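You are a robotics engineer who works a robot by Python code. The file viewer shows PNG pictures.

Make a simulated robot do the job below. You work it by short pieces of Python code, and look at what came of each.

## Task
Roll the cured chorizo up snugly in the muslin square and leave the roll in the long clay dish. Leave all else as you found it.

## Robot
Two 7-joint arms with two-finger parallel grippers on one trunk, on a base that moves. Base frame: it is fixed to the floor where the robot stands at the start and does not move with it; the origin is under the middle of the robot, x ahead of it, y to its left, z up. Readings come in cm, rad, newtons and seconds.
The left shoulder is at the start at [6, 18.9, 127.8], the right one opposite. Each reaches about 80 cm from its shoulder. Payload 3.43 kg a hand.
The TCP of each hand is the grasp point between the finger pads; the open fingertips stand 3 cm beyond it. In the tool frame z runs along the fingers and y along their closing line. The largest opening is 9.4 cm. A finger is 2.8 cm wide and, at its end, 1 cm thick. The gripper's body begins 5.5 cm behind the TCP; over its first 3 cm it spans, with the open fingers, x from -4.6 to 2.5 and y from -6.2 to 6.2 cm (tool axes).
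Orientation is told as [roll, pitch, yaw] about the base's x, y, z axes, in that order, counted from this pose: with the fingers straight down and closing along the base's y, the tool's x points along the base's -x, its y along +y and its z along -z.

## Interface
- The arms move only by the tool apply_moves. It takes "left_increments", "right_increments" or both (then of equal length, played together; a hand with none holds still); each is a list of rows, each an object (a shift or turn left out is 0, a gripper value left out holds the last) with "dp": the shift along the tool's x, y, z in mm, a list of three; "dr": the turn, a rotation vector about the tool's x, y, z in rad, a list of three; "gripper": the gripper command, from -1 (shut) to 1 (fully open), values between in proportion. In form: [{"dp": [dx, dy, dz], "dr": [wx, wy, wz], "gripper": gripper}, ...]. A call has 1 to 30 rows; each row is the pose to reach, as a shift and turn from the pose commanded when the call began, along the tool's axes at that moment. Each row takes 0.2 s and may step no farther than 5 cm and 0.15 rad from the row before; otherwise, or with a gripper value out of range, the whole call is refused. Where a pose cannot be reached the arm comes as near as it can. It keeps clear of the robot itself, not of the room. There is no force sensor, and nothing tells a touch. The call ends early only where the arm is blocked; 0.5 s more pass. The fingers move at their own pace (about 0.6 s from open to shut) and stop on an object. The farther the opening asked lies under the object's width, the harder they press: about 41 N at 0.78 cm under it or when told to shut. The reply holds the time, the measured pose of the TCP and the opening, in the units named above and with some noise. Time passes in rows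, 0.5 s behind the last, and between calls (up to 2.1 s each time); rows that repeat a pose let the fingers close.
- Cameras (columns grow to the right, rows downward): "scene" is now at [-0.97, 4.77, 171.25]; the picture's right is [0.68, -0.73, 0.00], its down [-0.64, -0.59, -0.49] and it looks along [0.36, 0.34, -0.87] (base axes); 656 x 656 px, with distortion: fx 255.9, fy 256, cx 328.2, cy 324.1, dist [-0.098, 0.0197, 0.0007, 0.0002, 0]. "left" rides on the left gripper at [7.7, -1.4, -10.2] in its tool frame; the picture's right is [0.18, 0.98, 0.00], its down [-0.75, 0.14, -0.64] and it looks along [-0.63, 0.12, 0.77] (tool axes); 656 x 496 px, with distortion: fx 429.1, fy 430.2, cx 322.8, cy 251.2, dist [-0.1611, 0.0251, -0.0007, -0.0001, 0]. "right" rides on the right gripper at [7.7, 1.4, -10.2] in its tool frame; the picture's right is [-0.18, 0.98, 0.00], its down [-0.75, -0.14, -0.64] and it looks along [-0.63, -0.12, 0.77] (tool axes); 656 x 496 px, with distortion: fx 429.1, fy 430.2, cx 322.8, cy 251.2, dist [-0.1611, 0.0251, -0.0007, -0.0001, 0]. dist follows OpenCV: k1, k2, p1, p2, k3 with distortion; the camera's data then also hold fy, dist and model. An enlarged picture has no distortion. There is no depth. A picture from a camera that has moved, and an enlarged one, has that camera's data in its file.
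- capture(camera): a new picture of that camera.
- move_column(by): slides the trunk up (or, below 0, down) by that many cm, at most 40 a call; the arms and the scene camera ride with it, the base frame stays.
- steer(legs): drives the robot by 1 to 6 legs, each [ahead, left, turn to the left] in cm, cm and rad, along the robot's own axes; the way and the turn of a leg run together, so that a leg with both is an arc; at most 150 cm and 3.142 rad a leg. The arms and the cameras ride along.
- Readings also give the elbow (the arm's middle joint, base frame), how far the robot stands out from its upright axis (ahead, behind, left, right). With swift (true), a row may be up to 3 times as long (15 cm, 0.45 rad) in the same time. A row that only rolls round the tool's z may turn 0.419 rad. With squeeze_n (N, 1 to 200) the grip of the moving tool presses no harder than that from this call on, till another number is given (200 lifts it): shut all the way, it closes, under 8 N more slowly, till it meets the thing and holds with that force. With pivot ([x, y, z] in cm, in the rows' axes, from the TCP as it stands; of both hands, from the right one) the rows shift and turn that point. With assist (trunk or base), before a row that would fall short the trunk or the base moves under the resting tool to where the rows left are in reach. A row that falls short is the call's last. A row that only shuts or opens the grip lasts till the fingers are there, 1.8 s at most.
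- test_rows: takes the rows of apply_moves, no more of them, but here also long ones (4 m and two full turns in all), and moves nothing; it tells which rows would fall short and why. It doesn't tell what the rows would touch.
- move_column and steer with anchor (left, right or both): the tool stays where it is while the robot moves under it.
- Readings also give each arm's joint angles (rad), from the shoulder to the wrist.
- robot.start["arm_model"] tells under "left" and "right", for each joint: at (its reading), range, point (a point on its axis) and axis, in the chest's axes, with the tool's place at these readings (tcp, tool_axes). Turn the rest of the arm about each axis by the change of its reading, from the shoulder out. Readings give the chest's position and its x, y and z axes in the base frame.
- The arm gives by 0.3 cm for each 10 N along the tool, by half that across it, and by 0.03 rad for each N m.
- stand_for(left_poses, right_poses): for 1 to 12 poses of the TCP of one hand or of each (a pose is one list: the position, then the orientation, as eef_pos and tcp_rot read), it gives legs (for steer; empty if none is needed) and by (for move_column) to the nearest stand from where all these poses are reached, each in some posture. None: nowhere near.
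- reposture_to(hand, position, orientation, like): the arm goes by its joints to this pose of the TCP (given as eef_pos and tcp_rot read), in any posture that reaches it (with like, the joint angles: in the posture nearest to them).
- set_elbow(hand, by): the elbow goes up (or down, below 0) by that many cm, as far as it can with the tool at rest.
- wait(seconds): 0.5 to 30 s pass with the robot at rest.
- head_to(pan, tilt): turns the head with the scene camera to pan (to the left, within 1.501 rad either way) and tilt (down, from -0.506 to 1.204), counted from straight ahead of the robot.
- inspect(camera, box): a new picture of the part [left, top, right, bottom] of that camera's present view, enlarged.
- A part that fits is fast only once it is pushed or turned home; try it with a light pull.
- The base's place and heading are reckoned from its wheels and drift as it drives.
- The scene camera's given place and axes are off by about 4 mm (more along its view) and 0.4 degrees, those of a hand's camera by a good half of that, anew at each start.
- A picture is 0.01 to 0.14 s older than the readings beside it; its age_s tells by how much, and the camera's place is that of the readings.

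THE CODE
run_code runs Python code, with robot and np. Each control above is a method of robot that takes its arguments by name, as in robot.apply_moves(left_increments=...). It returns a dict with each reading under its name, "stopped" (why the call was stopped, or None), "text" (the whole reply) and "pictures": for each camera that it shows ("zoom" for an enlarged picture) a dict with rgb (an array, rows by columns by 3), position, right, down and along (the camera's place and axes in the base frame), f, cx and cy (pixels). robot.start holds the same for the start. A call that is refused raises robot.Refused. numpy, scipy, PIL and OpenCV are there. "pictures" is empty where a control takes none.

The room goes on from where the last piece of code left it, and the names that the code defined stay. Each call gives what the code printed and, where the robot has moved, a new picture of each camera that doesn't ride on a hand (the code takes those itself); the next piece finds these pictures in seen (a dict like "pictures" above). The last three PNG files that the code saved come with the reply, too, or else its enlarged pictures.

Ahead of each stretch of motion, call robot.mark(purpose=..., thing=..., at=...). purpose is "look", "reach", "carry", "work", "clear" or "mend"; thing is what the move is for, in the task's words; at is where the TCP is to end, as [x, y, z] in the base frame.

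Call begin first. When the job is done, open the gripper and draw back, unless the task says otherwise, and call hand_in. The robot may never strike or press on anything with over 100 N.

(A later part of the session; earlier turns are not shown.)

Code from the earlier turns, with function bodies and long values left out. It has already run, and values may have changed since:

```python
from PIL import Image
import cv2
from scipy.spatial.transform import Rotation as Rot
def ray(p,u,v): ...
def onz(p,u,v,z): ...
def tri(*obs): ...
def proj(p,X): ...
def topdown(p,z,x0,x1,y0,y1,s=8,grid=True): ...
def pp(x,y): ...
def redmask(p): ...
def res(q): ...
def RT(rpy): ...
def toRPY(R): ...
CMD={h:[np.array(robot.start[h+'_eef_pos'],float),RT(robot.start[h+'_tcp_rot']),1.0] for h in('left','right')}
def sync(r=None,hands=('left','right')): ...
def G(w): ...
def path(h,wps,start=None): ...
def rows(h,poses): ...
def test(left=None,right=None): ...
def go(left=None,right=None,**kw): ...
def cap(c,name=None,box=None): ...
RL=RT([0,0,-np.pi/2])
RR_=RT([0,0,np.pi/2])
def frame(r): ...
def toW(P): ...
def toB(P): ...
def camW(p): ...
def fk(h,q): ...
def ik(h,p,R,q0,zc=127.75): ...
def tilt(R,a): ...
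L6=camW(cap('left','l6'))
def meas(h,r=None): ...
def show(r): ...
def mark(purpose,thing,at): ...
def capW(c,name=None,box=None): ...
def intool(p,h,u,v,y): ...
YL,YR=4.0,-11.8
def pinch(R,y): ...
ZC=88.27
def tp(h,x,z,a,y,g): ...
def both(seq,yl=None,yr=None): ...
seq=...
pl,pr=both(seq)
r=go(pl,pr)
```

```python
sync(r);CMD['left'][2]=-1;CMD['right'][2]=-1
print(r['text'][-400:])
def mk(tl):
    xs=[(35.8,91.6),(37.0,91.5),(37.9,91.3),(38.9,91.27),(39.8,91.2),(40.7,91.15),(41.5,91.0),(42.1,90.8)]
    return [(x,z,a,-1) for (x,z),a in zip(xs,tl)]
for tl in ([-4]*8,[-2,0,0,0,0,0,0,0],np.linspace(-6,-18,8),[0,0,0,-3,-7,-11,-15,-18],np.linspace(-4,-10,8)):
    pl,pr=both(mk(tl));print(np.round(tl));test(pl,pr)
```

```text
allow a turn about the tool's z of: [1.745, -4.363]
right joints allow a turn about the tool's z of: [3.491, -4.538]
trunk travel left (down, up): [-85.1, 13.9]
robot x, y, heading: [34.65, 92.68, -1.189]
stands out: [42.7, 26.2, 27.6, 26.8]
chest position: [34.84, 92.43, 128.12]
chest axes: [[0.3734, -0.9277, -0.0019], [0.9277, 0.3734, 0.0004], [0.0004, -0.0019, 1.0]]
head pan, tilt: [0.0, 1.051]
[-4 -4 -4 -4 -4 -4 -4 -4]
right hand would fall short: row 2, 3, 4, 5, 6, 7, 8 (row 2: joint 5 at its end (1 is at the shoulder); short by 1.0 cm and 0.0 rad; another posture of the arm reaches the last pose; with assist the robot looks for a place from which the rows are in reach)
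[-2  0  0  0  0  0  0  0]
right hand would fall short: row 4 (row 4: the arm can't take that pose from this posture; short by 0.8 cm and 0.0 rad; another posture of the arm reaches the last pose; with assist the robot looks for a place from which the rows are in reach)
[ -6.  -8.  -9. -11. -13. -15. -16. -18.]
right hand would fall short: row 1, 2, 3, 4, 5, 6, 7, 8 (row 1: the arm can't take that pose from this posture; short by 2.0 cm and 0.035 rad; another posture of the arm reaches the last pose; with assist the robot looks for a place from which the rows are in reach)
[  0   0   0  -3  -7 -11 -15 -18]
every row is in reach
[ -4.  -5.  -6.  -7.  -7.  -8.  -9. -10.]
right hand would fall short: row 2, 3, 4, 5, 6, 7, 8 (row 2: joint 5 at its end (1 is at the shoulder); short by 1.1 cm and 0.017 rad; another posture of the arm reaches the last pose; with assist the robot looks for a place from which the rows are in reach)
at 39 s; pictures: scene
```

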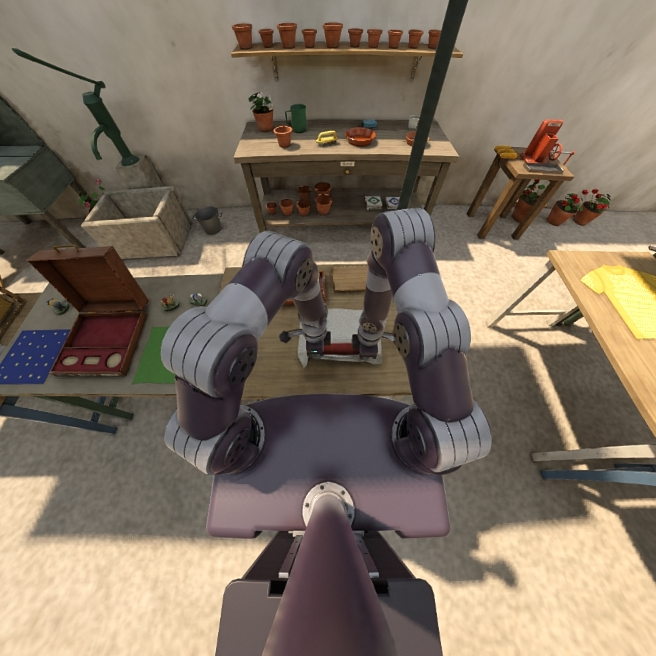

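```python
def ok(left=None,right=None):
    kw={}
    if left: kw['left_increments']=rows('left',left)
    if right: kw['right_increments']=rows('right',right)
    t=robot.test_rows(**kw)['text']
    if 'every row is in reach' in t and 'short' not in t: return True
    print(t);return False
pl,pr=both(mk([0,0,0,-3,-7,-11,-15,-18]))
if ok(pl,pr): r=go(pl,pr)
Lb=capW('left','lb');Rb=capW('right','rb');Za=capW('scene','za',[270,270,410,410])
```

```text
left [43.08  3.91 93.56] [-18.   -0.1 -89.8] w 0.18 err [ 0.05 -0.09 -0.09] [-0.002  0.001  0.004] q [-0.337, 0.995, 0.476, 1.159, 0.143, 0.812, -1.347]
right [ 43.01 -11.9   93.61] [17.7 -0.3 89.7] w 0.2 err [-0.01 -0.1  -0.04] [ 0.005 -0.005 -0.006] q [-0.154, 1.307, -0.269, 1.747, 0.087, 0.66, -1.491]
stopped None t 41.3 base [34.65, 92.68, -1.189] chest [34.85, 92.4, 128.23]
at 41 s; pictures: scene, lb.png, rb.png, za.png
```

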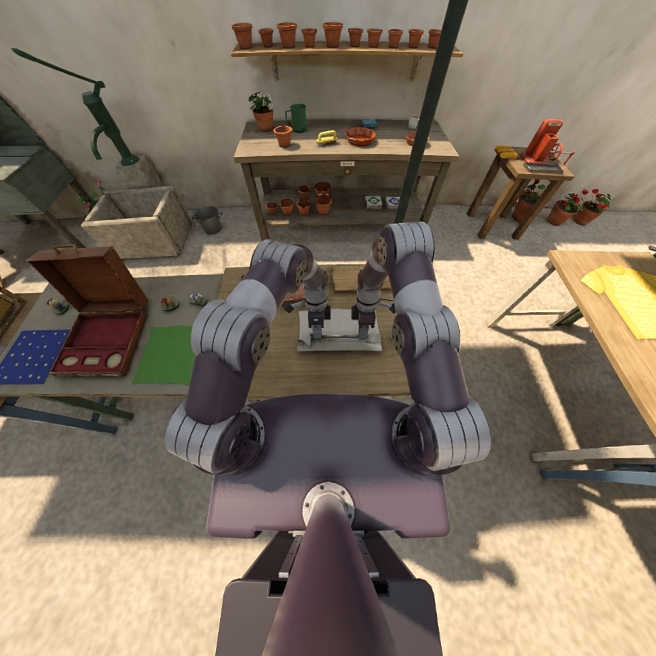

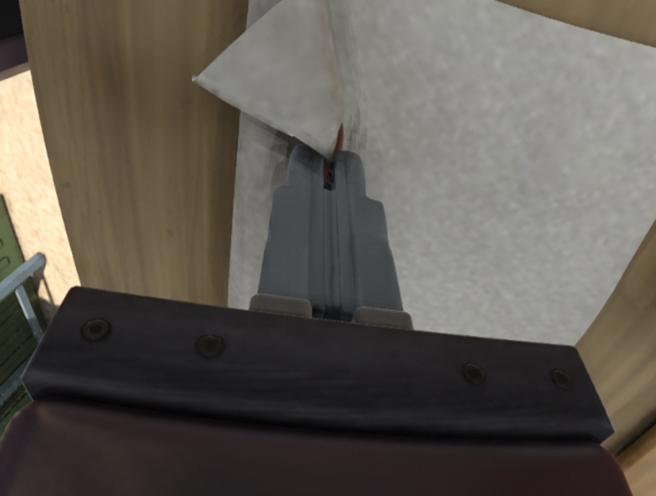

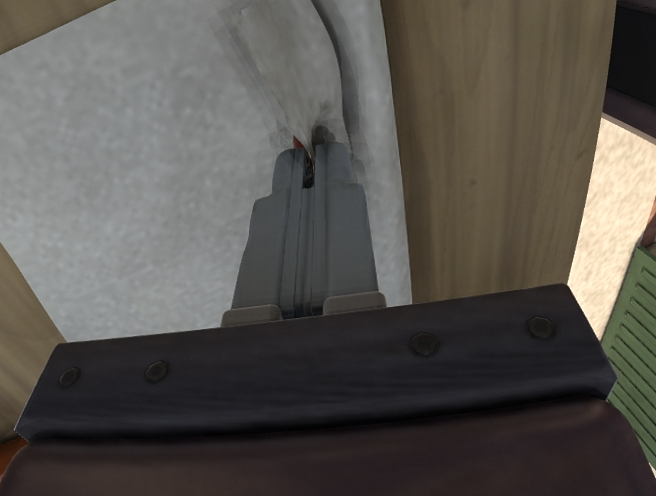

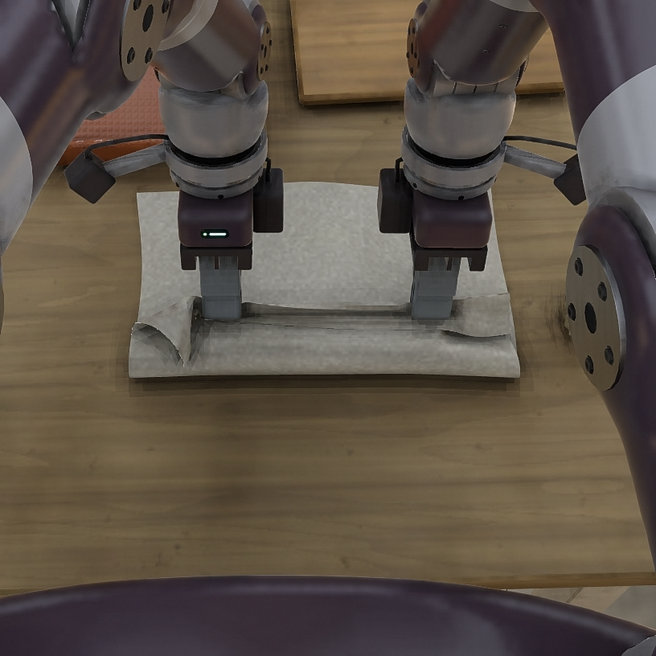

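```python
def cyl_x(p,u,v,zc,rr,side):
    # centre x of a y-parallel cylinder touched by this ray; side=-1: ray passes on the near side
    o,d=ray(p,u,v);n=np.array([d[2],0,-d[0]]);n/=np.linalg.norm(n)
    if n[0]<0:n=-n
    return o[0]+(-side*rr-n[2]*(zc-o[2]))/n[0]
print([round(cyl_x(Za,u,376,88.0,2.3,-1),2) for u in (220,320,430)])
print([round(cyl_x(Lb,u,v,88.0,2.3,-1),2) for u,v in [(240,115),(232,200),(228,290)]],[round(cyl_x(Rb,u,v,88.0,2.3,-1),2) for u,v in [(388,60),(400,170),(410,290)]])
Zb=capW('scene','zb',[290,320,390,365])
print(onz(Za,137,193,85.7),onz(Za,320,182,85.7))
```

```text
[np.float64(40.32), np.float64(40.32), np.float64(40.32)]
[np.float64(40.12), np.float64(40.06), np.float64(40.16)] [np.float64(40.51), np.float64(40.48), np.float64(40.47)]
[56.02096082 11.78137647 85.7       ] [57.15653124 -4.08871421 85.7       ]
at 41 s; pictures: zb.png
```

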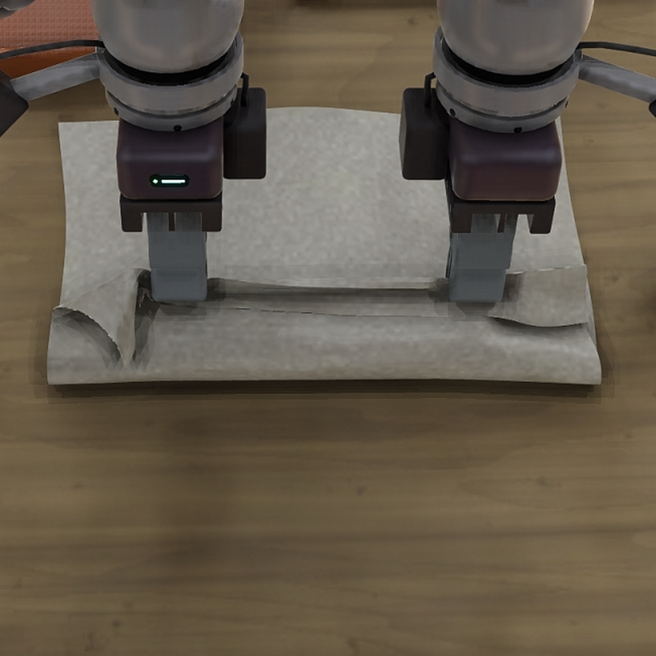

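```python
seq=[(42.9,ZC+2.3,-18,-1),(43.6,ZC+1.9,-18,-1),(44.2,ZC+1.4,-18,-1),(44.8,ZC+1.2,-17,G(1.4)),(45.5,ZC+1.1,-16,G(2.6)),(46.2,ZC+2.0,-13,G(2.6)),(46.4,ZC+3.6,-9,G(2.6)),(45.6,ZC+5.2,-5,G(2.4))]
pl,pr=both(seq)
mark("work","muslin square",pl[-1][0])
if ok(pl,pr): r=go(pl,pr)
Lb=capW('left','lb');Rb=capW('right','rb');Za=capW('scene','za',[280,285,400,385])
```

```text
left [45.92  4.   96.12] [ -5.1   0.1 -90.2] w 2.44 err [ 0.06  0.   -0.34] [ 0.002  0.002 -0.003] q [-0.349, 0.833, 0.538, 1.267, 0.049, 0.588, -1.267]
right [ 45.74 -12.04  96.4 ] [ 5.1 -0.1 90. ] w 2.33 err [-0.12 -0.24 -0.06] [ 0.002  0.002 -0.001] q [-0.161, 1.171, -0.251, 1.874, 0.038, 0.431, -1.443]
stopped None t 44.0 base [34.65, 92.68, -1.189] chest [34.76, 92.47, 128.22]
at 44 s; pictures: scene, lb.png, rb.png, za.png
```

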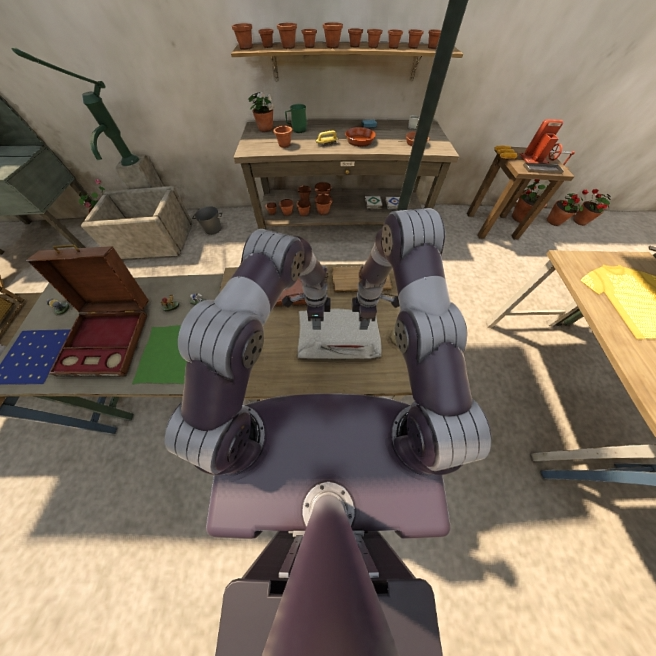

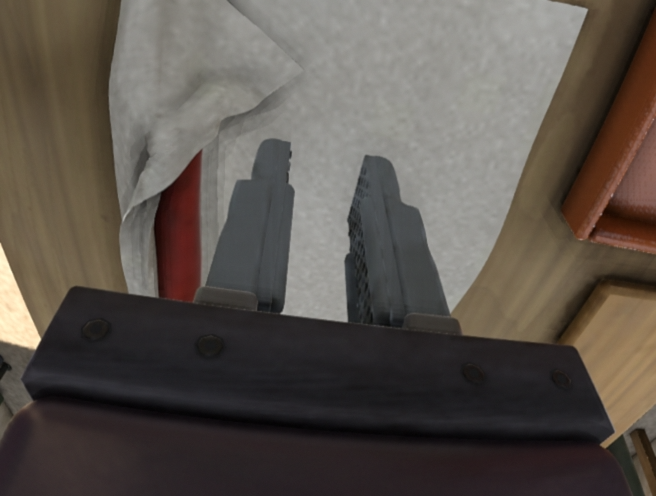

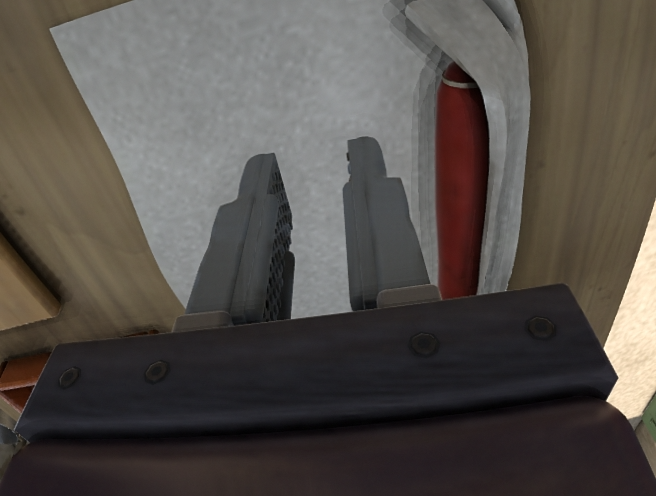

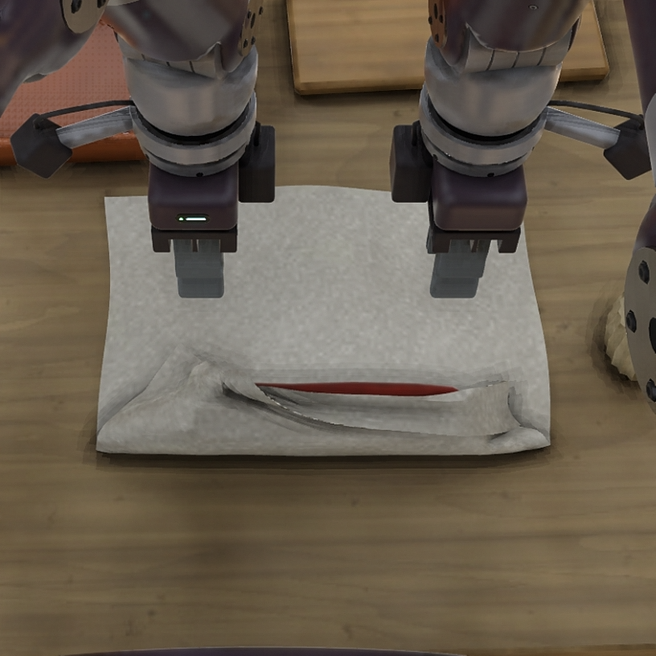

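```python
Zb=capW('scene','zb',[292,322,388,372])
Lc=capW('left','lc',[70,0,370,300]);Rc_=capW('right','rc',[330,0,600,300])
print('back',[round(cyl_x(Za,u,v,88.0,2.3,-1),2) for u,v in ((200,454),(320,456),(450,453))])
print('front',round(cyl_x(Za,370,382,87.9,2.2,1),2),[round(cyl_x(Rb,u,v,87.9,2.2,1),2) for u,v in [(438,100),(436,180),(441,290)]],[round(cyl_x(Lb,u,v,87.9,2.2,1),2) for u,v in [(202,160),(199,230),(197,285)]])
print('back',[round(cyl_x(Rb,u,v,88,2.3,-1),2) for u,v in [(528,100),(525,180),(510,285)]],[round(cyl_x(Lb,u,v,88,2.3,-1),2) for u,v in [(109,90),(116,180),(126,285)]])
```

```text
back [np.float64(37.39), np.float64(37.25), np.float64(37.46)]
front 37.65 [np.float64(37.3), np.float64(37.55), np.float64(37.35)] [np.float64(37.28), np.float64(37.16), np.float64(37.01)]
back [np.float64(37.71), np.float64(37.47), np.float64(37.55)] [np.float64(37.58), np.float64(37.48), np.float64(37.17)]
at 44 s; pictures: zb.png, lc.png, rc.png
```

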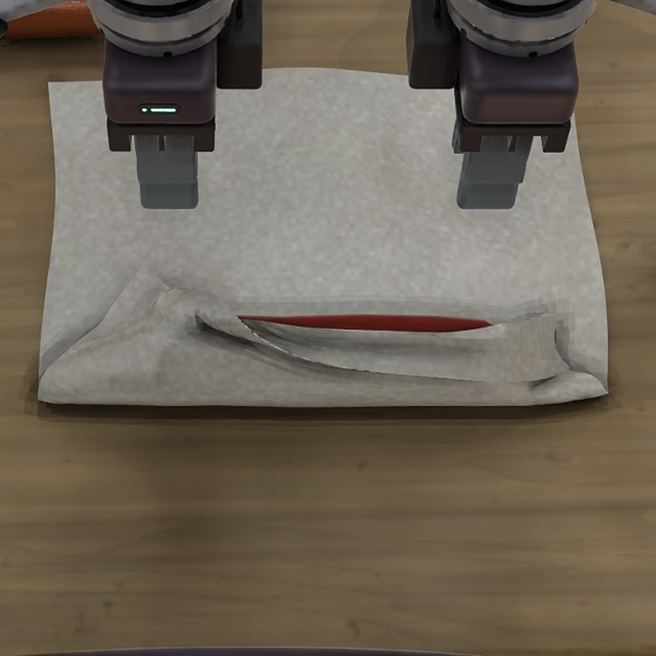

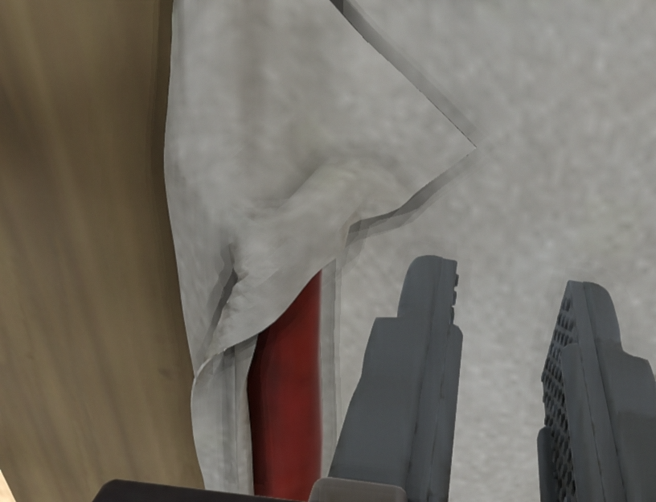

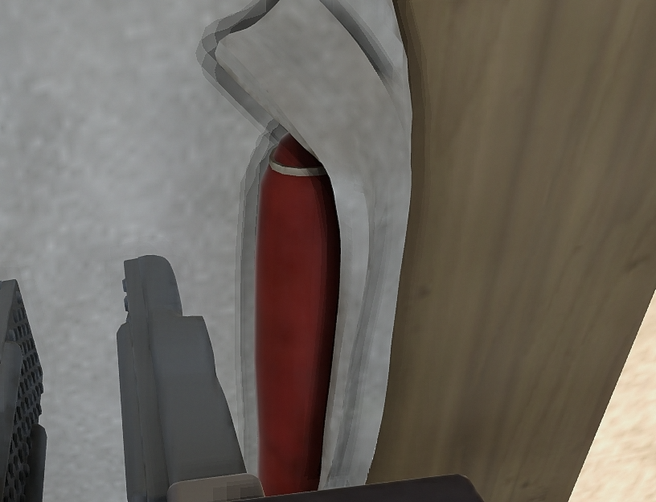

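```python
def curve_tri(pA,ptsA,pB,ptsB):
    out=[]
    ptsB=np.array(ptsB,float);t=np.linspace(0,len(ptsB)-1,120)
    B=np.stack([np.interp(t,range(len(ptsB)),ptsB[:,k]) for k in(0,1)],1)
    for u,v in ptsA:
        best=min((tri((pA,u,v),(pB,b[0],b[1])) for b in B),key=lambda s:s[1][0]);out.append(best);print(best)
    return out
print('edge');curve_tri(Zb,[(330,366),(380,373),(440,379),(490,381),(540,379)],Rc_,[(322,2),(365,50),(388,90),(385,140),(372,190),(367,260),(357,340),(345,410),(328,485)])
print('fold');curve_tri(Zb,[(330,329),(380,331),(440,331),(490,324)],Rc_,[(280,125),(318,160),(335,200),(341,250),(336,330),(330,410),(322,485)])
print('left corner',tri((Zb,141,269),(Lc,476,148)))
Image.fromarray(cv2.resize(cv2.convertScaleAbs(Rc_['rgb'],alpha=2.2,beta=-150),None,fx=1.5,fy=1.5)).save('a.png')
```

```text
edge
(array([36.69, -4.24, 88.79]), [0.03, 0.03])
(array([36.43, -6.81, 88.55]), [0.0, 0.0])
(array([36.25, -9.96, 88.16]), [0.03, 0.03])
(array([ 36.12, -12.52,  88.23]), [0.01, 0.01])
(array([ 36.72, -15.32,  87.07]), [0.0, 0.0])
fold
(array([38.06, -4.17, 90.47]), [0.02, 0.02])
(array([38.  , -6.75, 90.32]), [0.01, 0.01])
(array([38.02, -9.83, 90.3 ]), [0.0, 0.0])
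(array([ 38.41, -12.42,  90.3 ]), [0.0, 0.0])
left corner (array([43.69,  5.73, 86.27]), [0.2, 0.2])
at 44 s; pictures: a.png
```

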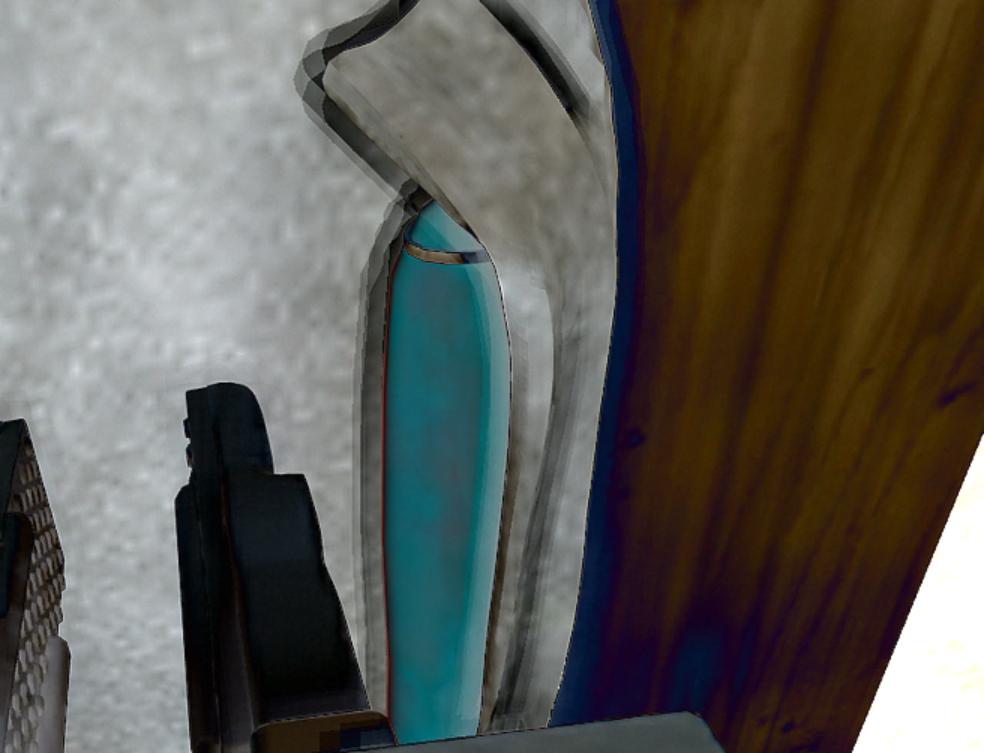

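```python
def profile(g):
    a=np.radians(np.linspace(0,90,31))
    one=np.array([(g/2+t,0) for t in np.linspace(0,0.45,10)]+[(g/2+0.45+0.55*np.sin(t),0.55*(1-np.cos(t))) for t in a])
    return np.vstack([one,one*[-1,1]])
def hcurve(g,rr,xi):
    P=profile(g);dx=xi[:,None]+P[None,:,0]
    return np.max(np.where(np.abs(dx)<rr,np.sqrt(np.maximum(rr*rr-dx*dx,0))-P[None,:,1],-9),1)
def stroke(xc,zc,rr,g,xi0,xi1,press,n,rt=None):
    xi=np.linspace(xi0,xi1,400);h=hcurve(g,rr,xi)
    s=np.r_[0,np.cumsum(np.hypot(np.diff(xi),np.diff(h)))]*((rt or rr)/rr)
    xh=xc+s+xi
    X=np.linspace(xh[0],xh[-1],n+1)
    return [(x,zc+np.interp(x,xh,h)-press) for x in X],xc+np.interp(X,xh,s)
def xi_edge(g,rr,deg): return g/2+0.45+(rr+0.55)*np.sin(np.radians(deg))
GAP=2.7
e=xi_edge(GAP,2.45,35)
pts,xcs=stroke(37.4,ZC,2.45,GAP,-e,e,0.3,22,2.3)
print(np.round(pts,2),xcs[-1])
YL,YR=2.5,-10.5
x0,z0=pts[0]
seq=[(44,ZC+5.4,-3,G(GAP)),(41.5,ZC+5.4,0,G(GAP)),(38.5,ZC+5.2,0,G(GAP)),(35.8,ZC+4.9,0,G(GAP)),(34.0,ZC+4.2,0,G(GAP)),(x0-0.4,z0+1.3,0,G(GAP)),(x0-0.2,z0+0.6,0,G(GAP)),(x0,z0,0,G(GAP))]
pl,pr=both(seq)
for i,k in enumerate([0.3,0.65]):
    pl[i][0][1]=4+(YL-4)*k;pr[i][0][1]=-11.8+(YR+11.8)*k
pl2,pr2=both([(x,z,0,G(GAP)) for x,z in pts[1:]])
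mark("work","cured chorizo",pl[-1][0])
if ok(pl+pl2,pr+pr2): r=go(pl,pr)
Lb=capW('left','lb');Rb=capW('right','rb');Za=capW('scene','za',[280,295,400,395])
```

```text
[[33.88 89.88]
 [34.52 90.06]
 [35.15 90.21]
 [35.79 90.32]
 [36.43 90.38]
 [37.06 90.42]
 [37.7  90.42]
 [38.34 90.42]
 [38.97 90.39]
 [39.61 90.31]
 [40.25 90.19]
 [40.88 90.02]
 [41.52 90.19]
 [42.16 90.31]
 [42.79 90.39]
 [43.43 90.42]
 [44.07 90.42]
 [44.7  90.42]
 [45.34 90.38]
 [45.98 90.32]
 [46.61 90.21]
 [47.25 90.06]
 [47.89 89.88]] 44.36698440018075
left [33.94  2.51 92.88] [  0.1   0.2 -90.1] w 2.7 err [0.06 0.01 0.  ] [ 0.003 -0.002 -0.001] q [-0.536, 0.634, 0.799, 1.583, -0.031, 0.124, -1.005]
right [ 33.75 -10.81  92.96] [-0.1 -0.1 90. ] w 2.66 err [-0.13 -0.31  0.08] [ 0.002 -0.002  0.   ] q [-0.278, 1.08, -0.042, 2.251, -0.01, -0.15, -1.281]
stopped None t 46.1 base [34.65, 92.69, -1.189] chest [34.68, 92.75, 128.29]
at 46 s; pictures: scene, lb.png, rb.png, za.png
```

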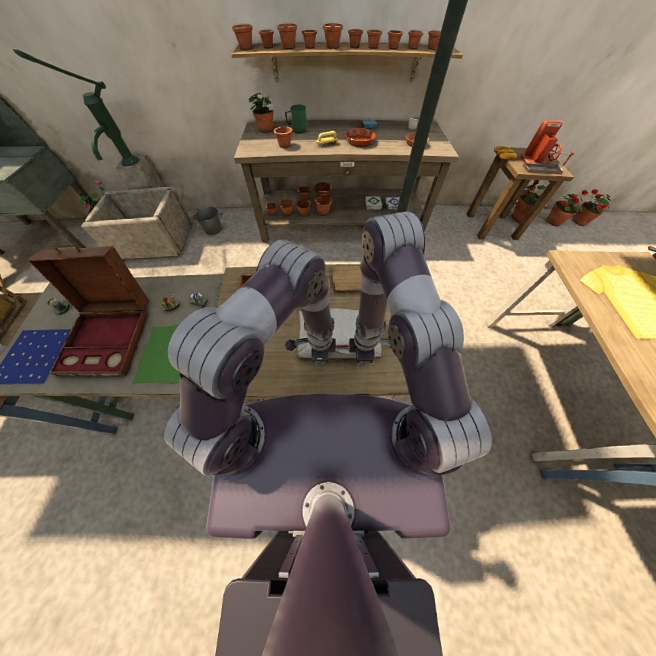

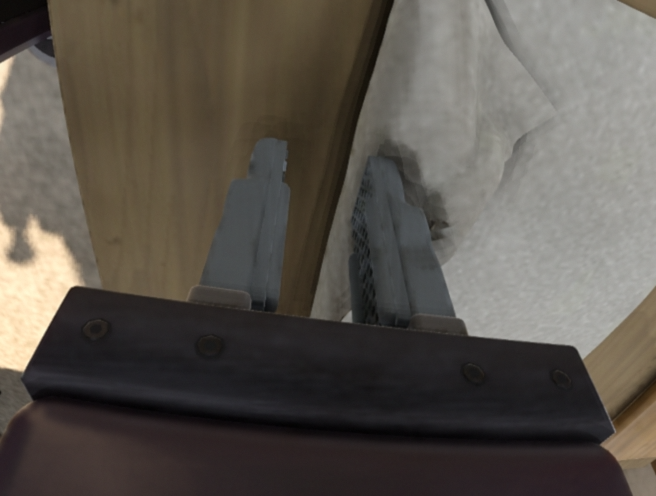

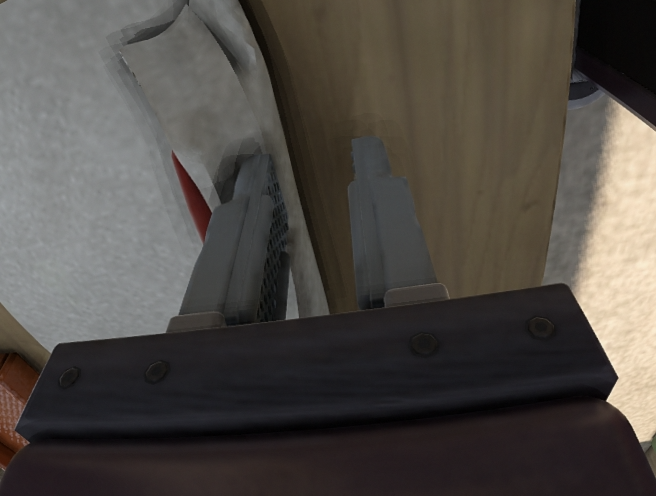

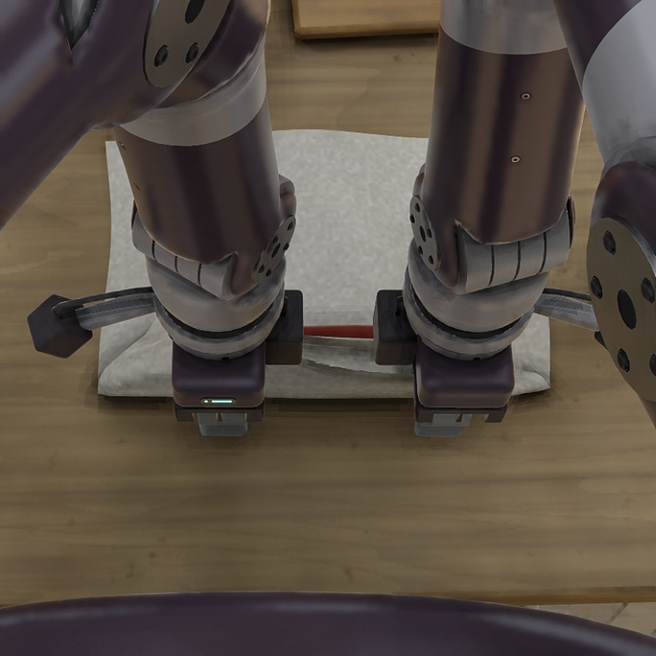

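```python
seqA=[(x,z-0.15,0,G(GAP)) for x,z in pts[1:7]]
pl,pr=both(seqA)
mark("work","cured chorizo",[47.9,YL,92.8])
if ok(pl,pr): r=go(pl,pr)
Lb=capW('left','lb');Rb=capW('right','rb');Za=capW('scene','za',[280,295,400,395])
print('expected xc',xcs[6])
```

```text
left [37.63  2.42 93.19] [ -0.2   0.1 -90.1] w 2.71 err [-0.07 -0.08 -0.08] [ 0.002  0.003 -0.002] q [-0.487, 0.689, 0.735, 1.496, -0.012, 0.225, -1.075]
right [ 37.54 -10.64  93.53] [-0.1 -0.1 90. ] w 2.66 err [-0.16 -0.14  0.26] [ 0.002 -0.002  0.   ] q [-0.253, 1.089, -0.084, 2.152, -0.049, -0.019, -1.269]
stopped None t 48.4 base [34.65, 92.68, -1.189] chest [34.7, 92.6, 128.19]
expected xc 39.30410035699974
at 48 s; pictures: scene, lb.png, rb.png, za.png
```

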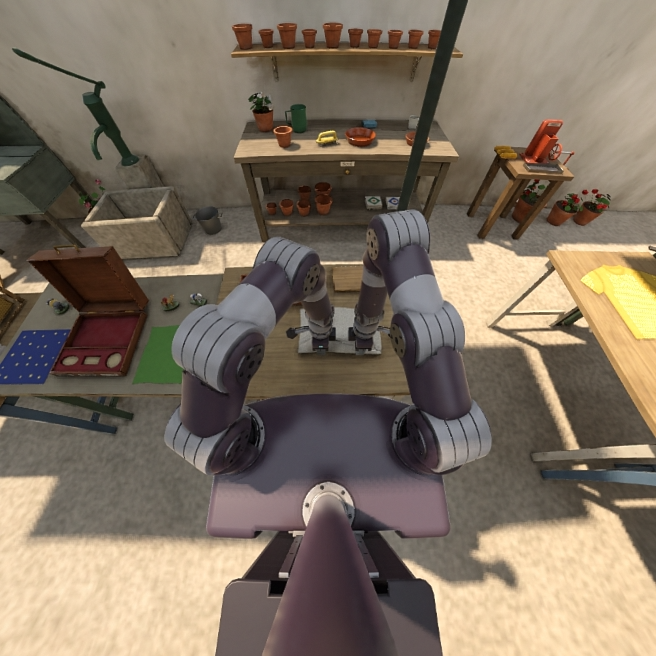

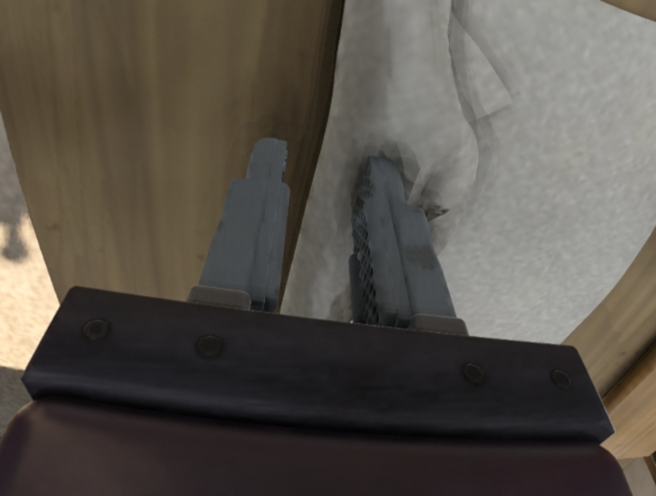

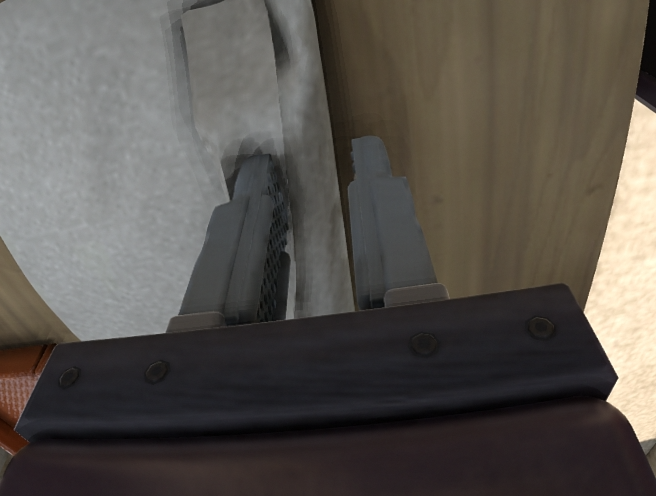

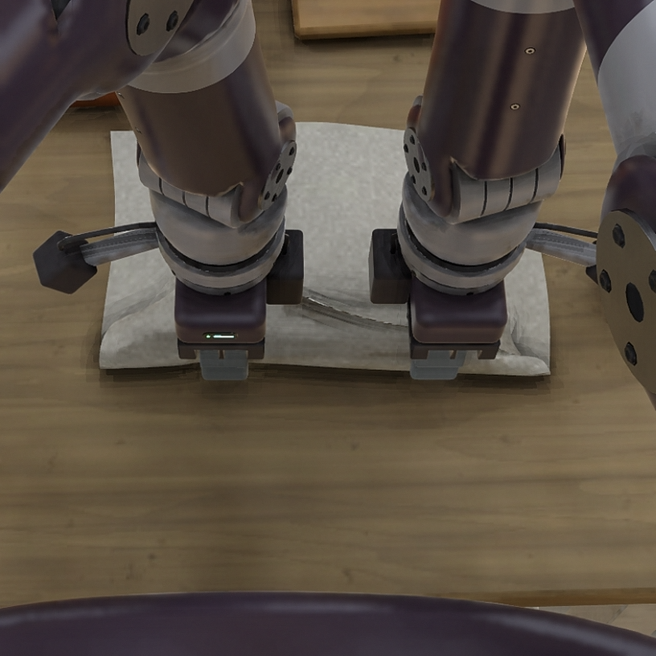

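```python
def backline(p,pts,zc=88.0,rr=2.3):
    out=[]
    for u,v in pts:
        x=cyl_x(p,u,v,zc,rr,-1);o,d=ray(p,u,v);t=((x-o[0])*d[0]+(zc-o[2])*d[2])/(d[0]**2+d[2]**2);out.append((round(float(x),2),round(float(o[1]+t*d[1]),1)))
    return out
print(backline(Za,[(150,369),(280,367),(330,368),(390,371),(500,375)]))
print(backline(Lb,[(341,10),(328,110),(305,205),(283,305)]))
print(backline(Rb,[(314,10),(328,100),(343,200),(355,300)]))
print(onz(Za,111,131,85.7),onz(Za,320,122,85.7))
Image.fromarray(np.hstack([topdown(p,85.7,25,65,-25,17,14) for p in (Za,Lb,Rb)])).save('a.png')
```

```text
[(39.45, 7.6), (39.6, -1.0), (39.52, -4.4), (39.31, -8.3), (39.03, -15.6)]
[(39.59, 7.7), (39.83, 4.1), (39.65, -0.3), (39.48, -6.7)]
[(39.33, -15.8), (39.45, -12.5), (39.61, -7.9), (39.98, -1.4)]
[57.04043307 11.37385425 85.7       ] [57.8410419 -4.1516495 85.7      ]
at 48 s; pictures: a.png
```

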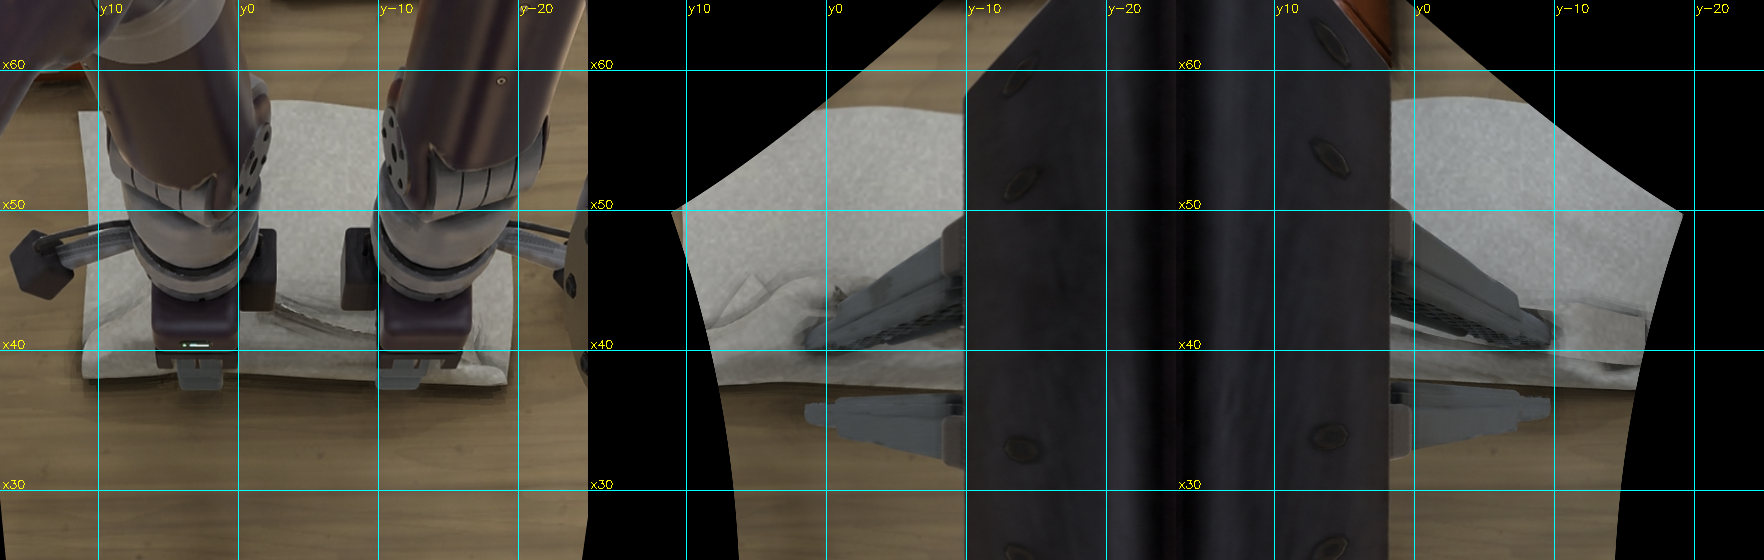

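```python
GAP=2.2
def strokes(xl,xr,xi0,xi1,n,topl,topr,press=0.4,rr=2.38,tl=(0,0)):
    pL,cL=stroke(xl,topl-rr,rr,GAP,xi0,xi1,press,n,2.3);pR,cR=stroke(xr,topr-rr,rr,GAP,xi0,xi1,press,n,2.3)
    A=np.linspace(tl[0],tl[1],n+1)
    return [tp('left',x,z,a,YL,G(GAP)) for (x,z),a in zip(pL,A)],[tp('right',x,z,a,YR,G(GAP)) for (x,z),a in zip(pR,A)],cL[-1],cR[-1]
e=xi_edge(GAP,2.38,27)
pl,pr,cl,cr=strokes(39.6,39.55,-1.65,e,13,90.2,90.5)
print(cl,cr,[p[0].round(2) for p in pl[::3]])
if ok(pl,pr): r=go(pl,pr)
Lb=capW('left','lb');Rb=capW('right','rb');Za=capW('scene','za',[280,285,400,385])
```

```text
44.10959540438954 44.05959540438953 [array([37.95,  2.5 , 92.8 ]), array([40.04,  2.5 , 92.74]), array([42.12,  2.5 , 92.7 ]), array([44.21,  2.5 , 92.8 ]), array([46.29,  2.5 , 92.63])]
left [46.95  2.33 93.2 ] [  0.3  -0.1 -90.4] w 2.12 err [-0.04 -0.17  0.72] [-0.001 -0.006 -0.006] q [-0.387, 0.918, 0.55, 1.197, -0.005, 0.471, -1.183]
right [ 46.61 -10.63  93.19] [-0.1 -0.1 90. ] w 2.16 err [-0.33 -0.13  0.41] [ 0.002 -0.002  0.   ] q [-0.195, 1.223, -0.176, 1.803, 0.003, 0.29, -1.377]
stopped None t 51.5 base [34.65, 92.69, -1.189] chest [34.68, 92.81, 128.22]
at 52 s; pictures: scene, lb.png, rb.png, za.png
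```

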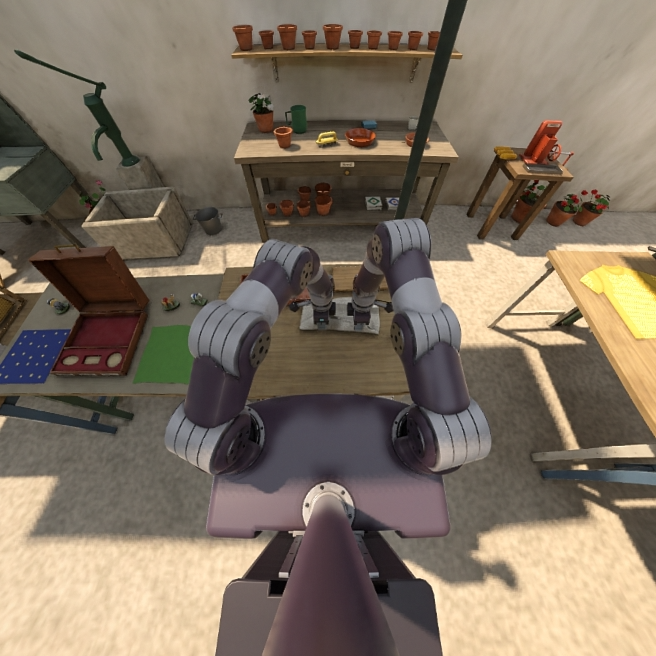

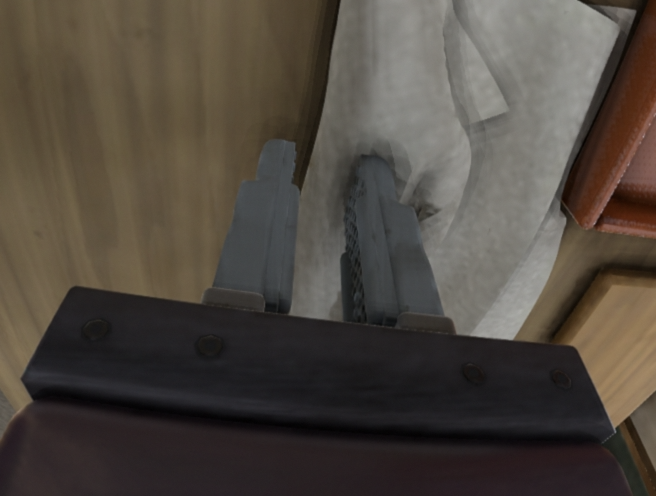

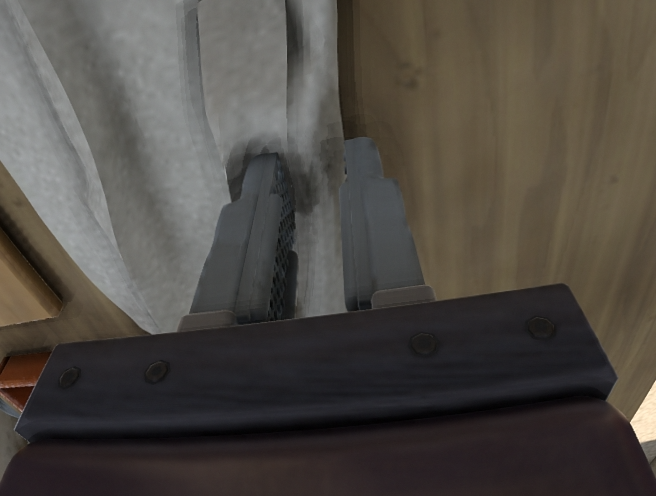

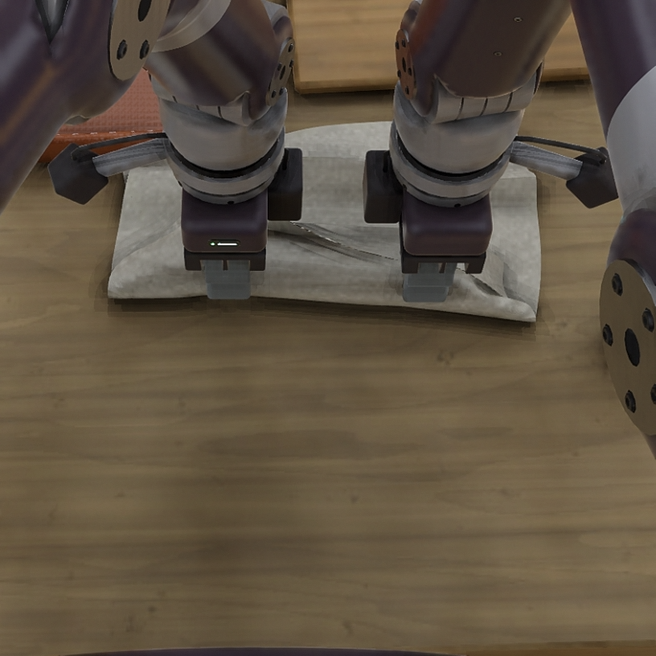

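```python
print(backline(Za,[(150,298),(280,298),(330,301),(390,307),(500,319)]))
print(backline(Lb,[(339,10),(326,90),(308,165)]))
print(backline(Rb,[(337,10),(339,80),(343,135)]))
Image.fromarray(np.hstack([topdown(p,85.7,35,75,-25,17,14) for p in (Za,Lb,Rb)])).save('a.png')
print('dish corner now',onz(Lb,590,228,85.6),'before',onz(L6,570,345,85.6))
Zb=capW('scene','zb',[292,290,388,345])
```

```text
[(48.84, 8.0), (48.84, -1.1), (48.6, -4.6), (48.13, -8.8), (47.19, -16.3)]
[(48.78, 7.6), (48.86, 4.8), (48.71, 1.6)]
[(47.57, -15.7), (47.9, -13.3), (48.11, -11.1)]
dish corner now [62.4906024 -0.3679351 85.6      ] before [62.70939054 -1.41208605 85.6       ]
at 52 s; pictures: a.png, zb.png
```

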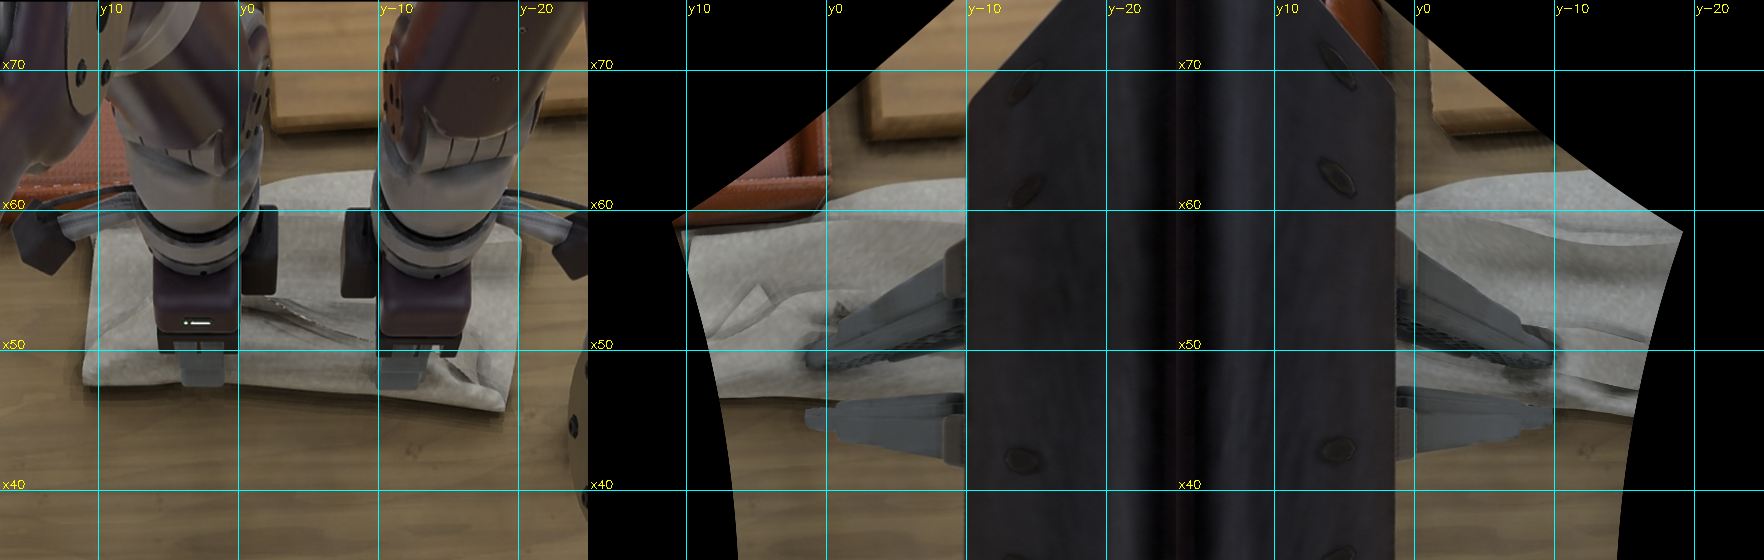

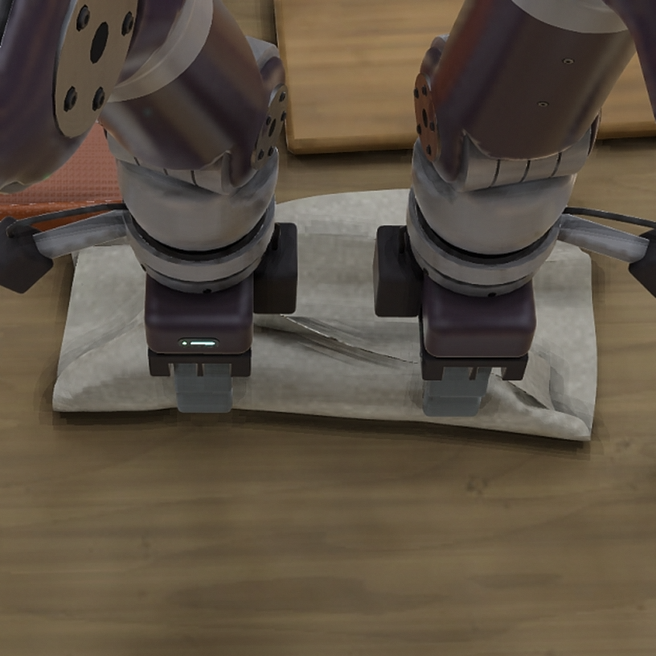

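```python
def gp(h,x,z,a,g,y=None,lean=0,d=0.5,off=0):
    R0_=RL if h=='left' else RR_
    R=tilt(R0_@Rot.from_euler('y',-np.radians(lean)).as_matrix(),a)  # lean>0: fingers point inward
    y=(YL if h=='left' else YR) if y is None else y
    fw=tilt(np.eye(3),a)@np.array([1.,0,0])
    return (np.array([x,y,z])-(3.0-d)*R[:,2]+off*fw,R,g)
def T(left=None,right=None):
    kw={}
    if left: kw['left_increments']=rows('left',left)
    if right: kw['right_increments']=rows('right',right)
    return robot.test_rows(**kw)['text']
print(gp('left',40,88,0,0,lean=10)[1][:,2],gp('right',40,88,0,0,lean=10)[1][:,2])
import time
for h in('left','right'):
  for x0 in (36,39,42,45):
    for lean in (0,3,6):
        A=list(np.arange(0,41,8))+list(np.arange(32,-25,-8))+list(np.arange(-16,41,8))
        ps=[gp(h,x0,88.3,a,0,lean=lean) for a in A]
        t=T(**{h:ps});print(h,x0,lean,t[:150])
```

```text
[ 3.85576410e-17 -1.73648178e-01 -9.84807753e-01] [ 3.85576410e-17  1.73648178e-01 -9.84807753e-01]
left 36 0 every row is in reach
left 36 3 every row is in reach
left 36 6 every row is in reach
left 39 0 left hand would fall short: row 11 (row 11: the arm can't take that pose from this posture; short by 0.3 cm and 0.105 rad; another posture of the arm 
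left 39 3 every row is in reach
left 39 6 every row is in reach
left 42 0 left hand would fall short: row 11 (row 11: the arm can't take that pose from this posture; short by 0.3 cm and 0.122 rad; another posture of the arm 
left 42 3 every row is in reach
left 42 6 every row is in reach
left 45 0 every row is in reach
left 45 3 left hand would fall short: row 5, 19, 21 (row 5: joint 3 at its end (1 is at the shoulder); short by 0.3 cm and 0.122 rad; another posture of the arm
left 45 6 every row is in reach
right 36 0 every row is in reach
right 36 3 right hand would fall short: row 12, 14, 19 (row 12: the arm can't take that pose from this posture; short by 0.3 cm and 0.122 rad; another posture of
right 36 6 right hand would fall short: row 3, 4, 5, 6, 7, 8, 9, 19, 20, 21, 22 (row 3: joint 3, 7 at its end (1 is at the shoulder); short by 0.4 cm and 0.087 r
right 39 0 every row is in reach
right 39 3 every row is in reach
right 39 6 right hand would fall short: row 4, 5, 6, 7, 8, 9, 20, 21, 22 (row 4: joint 3, 7 at its end (1 is at the shoulder); short by 0.6 cm and 0.175 rad; ano
right 42 0 every row is in reach
right 42 3 every row is in reach
right 42 6 right hand would fall short: row 4, 5, 6, 7, 8, 20, 21, 22 (row 4: joint 3, 7 at its end (1 is at the shoulder); short by 0.4 cm and 0.105 rad; anothe
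right 45 0 right hand would fall short: row 4, 11, 20 (row 4: joint 3 at its end (1 is at the shoulder); short by 0.1 cm and 0.052 rad; another posture of the ar
right 45 3 every row is in reach
right 45 6 right hand would fall short: row 4, 5, 6, 7, 8, 20, 21, 22 (row 4: joint 3, 7 at its end (1 is at the shoulder); short by 0.2 cm and 0.052 rad; anothe
at 52 s; pictures: scene
```

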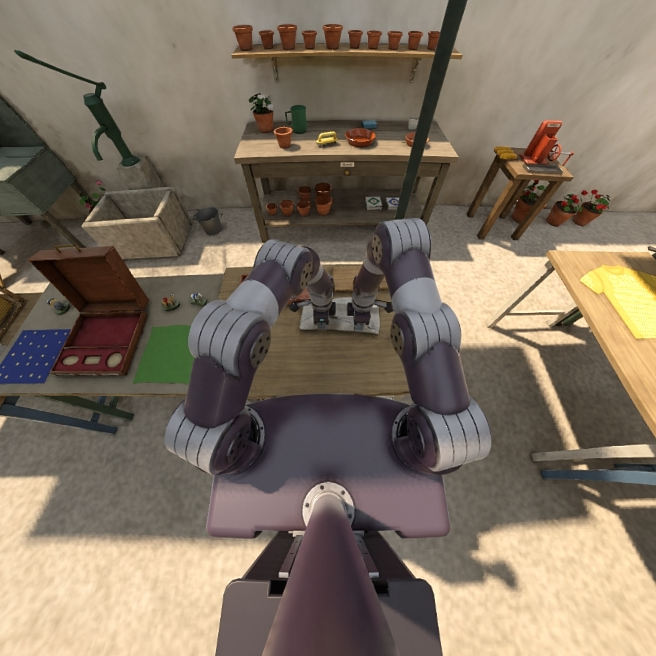

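```python
for h in('left','right'):
  for x0 in (35,36.5,38):
    for lean in (0,1.5,3):
      for hi,lo in ((48,-32),):
        A=list(np.arange(0,hi+1,8))+list(np.arange(hi-8,lo-1,-8))+list(np.arange(lo+8,hi+1,8))
        ps=[gp(h,x0,88.5,a,0,lean=lean) for a in A]
        t=T(**{h:ps});print(h,x0,lean,t[:170])
print(A)
```

```text
left 35 0 left hand would fall short: row 7, 26 (row 7: the arm would meet the other arm; short by 0.3 cm and 0.122 rad; the last pose is in reach with the trunk moved by 5.0 cm; w
left 35 1.5 left hand would fall short: row 27 (row 27: the arm would meet the robot's body; short by 0.1 cm and 0.052 rad; the last pose is in reach with the trunk moved by 5.0 cm; 
left 35 3 left hand would fall short: row 7, 27 (row 7: the arm would meet the robot's body; short by 0.2 cm and 0.07 rad; the last pose is in reach with the trunk moved by 5.0 cm;
left 36.5 0 every row is in reach
left 36.5 1.5 every row is in reach
left 36.5 3 every row is in reach
left 38 0 left hand would fall short: row 13 (row 13: the arm can't take that pose from this posture; short by 0.2 cm and 0.07 rad; another posture of the arm reaches the last pose
left 38 1.5 every row is in reach
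left 38 3 every row is in reach
right 35 0 every row is in reach
right 35 1.5 right hand would fall short: row 7 (row 7: the arm would meet the robot's body; short by 0.1 cm and 0.052 rad; another posture of the arm reaches the last pose; with assi
right 35 3 right hand would fall short: row 14, 16, 17, 18, 23 (row 14: the arm can't take that pose from this posture; short by 0.2 cm and 0.105 rad; another posture of the arm rea
right 36.5 0 every row is in reach
right 36.5 1.5 every row is in reach
right 36.5 3 right hand would fall short: row 14, 16, 17, 18, 23, 27 (row 14: the arm can't take that pose from this posture; short by 0.2 cm and 0.122 rad; another posture of the arm
right 38 0 every row is in reach
right 38 1.5 every row is in reach
right 38 3 right hand would fall short: row 16, 17, 18, 19, 27 (row 16: joint 3, 5 at its end (1 is at the shoulder); short by 0.5 cm and 0.14 rad; another posture of the arm reache
[np.int64(0), np.int64(8), np.int64(16), np.int64(24), np.int64(32), np.int64(40), np.int64(48), np.int64(40), np.int64(32), np.int64(24), np.int64(16), np.int64(8), np.int64(0), np.int64(-8), np.int64(-16), np.int64(-24), np.int64(-32), np.int64(-24), np.int64(-16), np.int64(-8), np.int64(0), np.int64(8), np.int64(16), np.int64(24), np.int64(32), np.int64(40), np.int64(48)]
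at 52 s; pictures: scene
```

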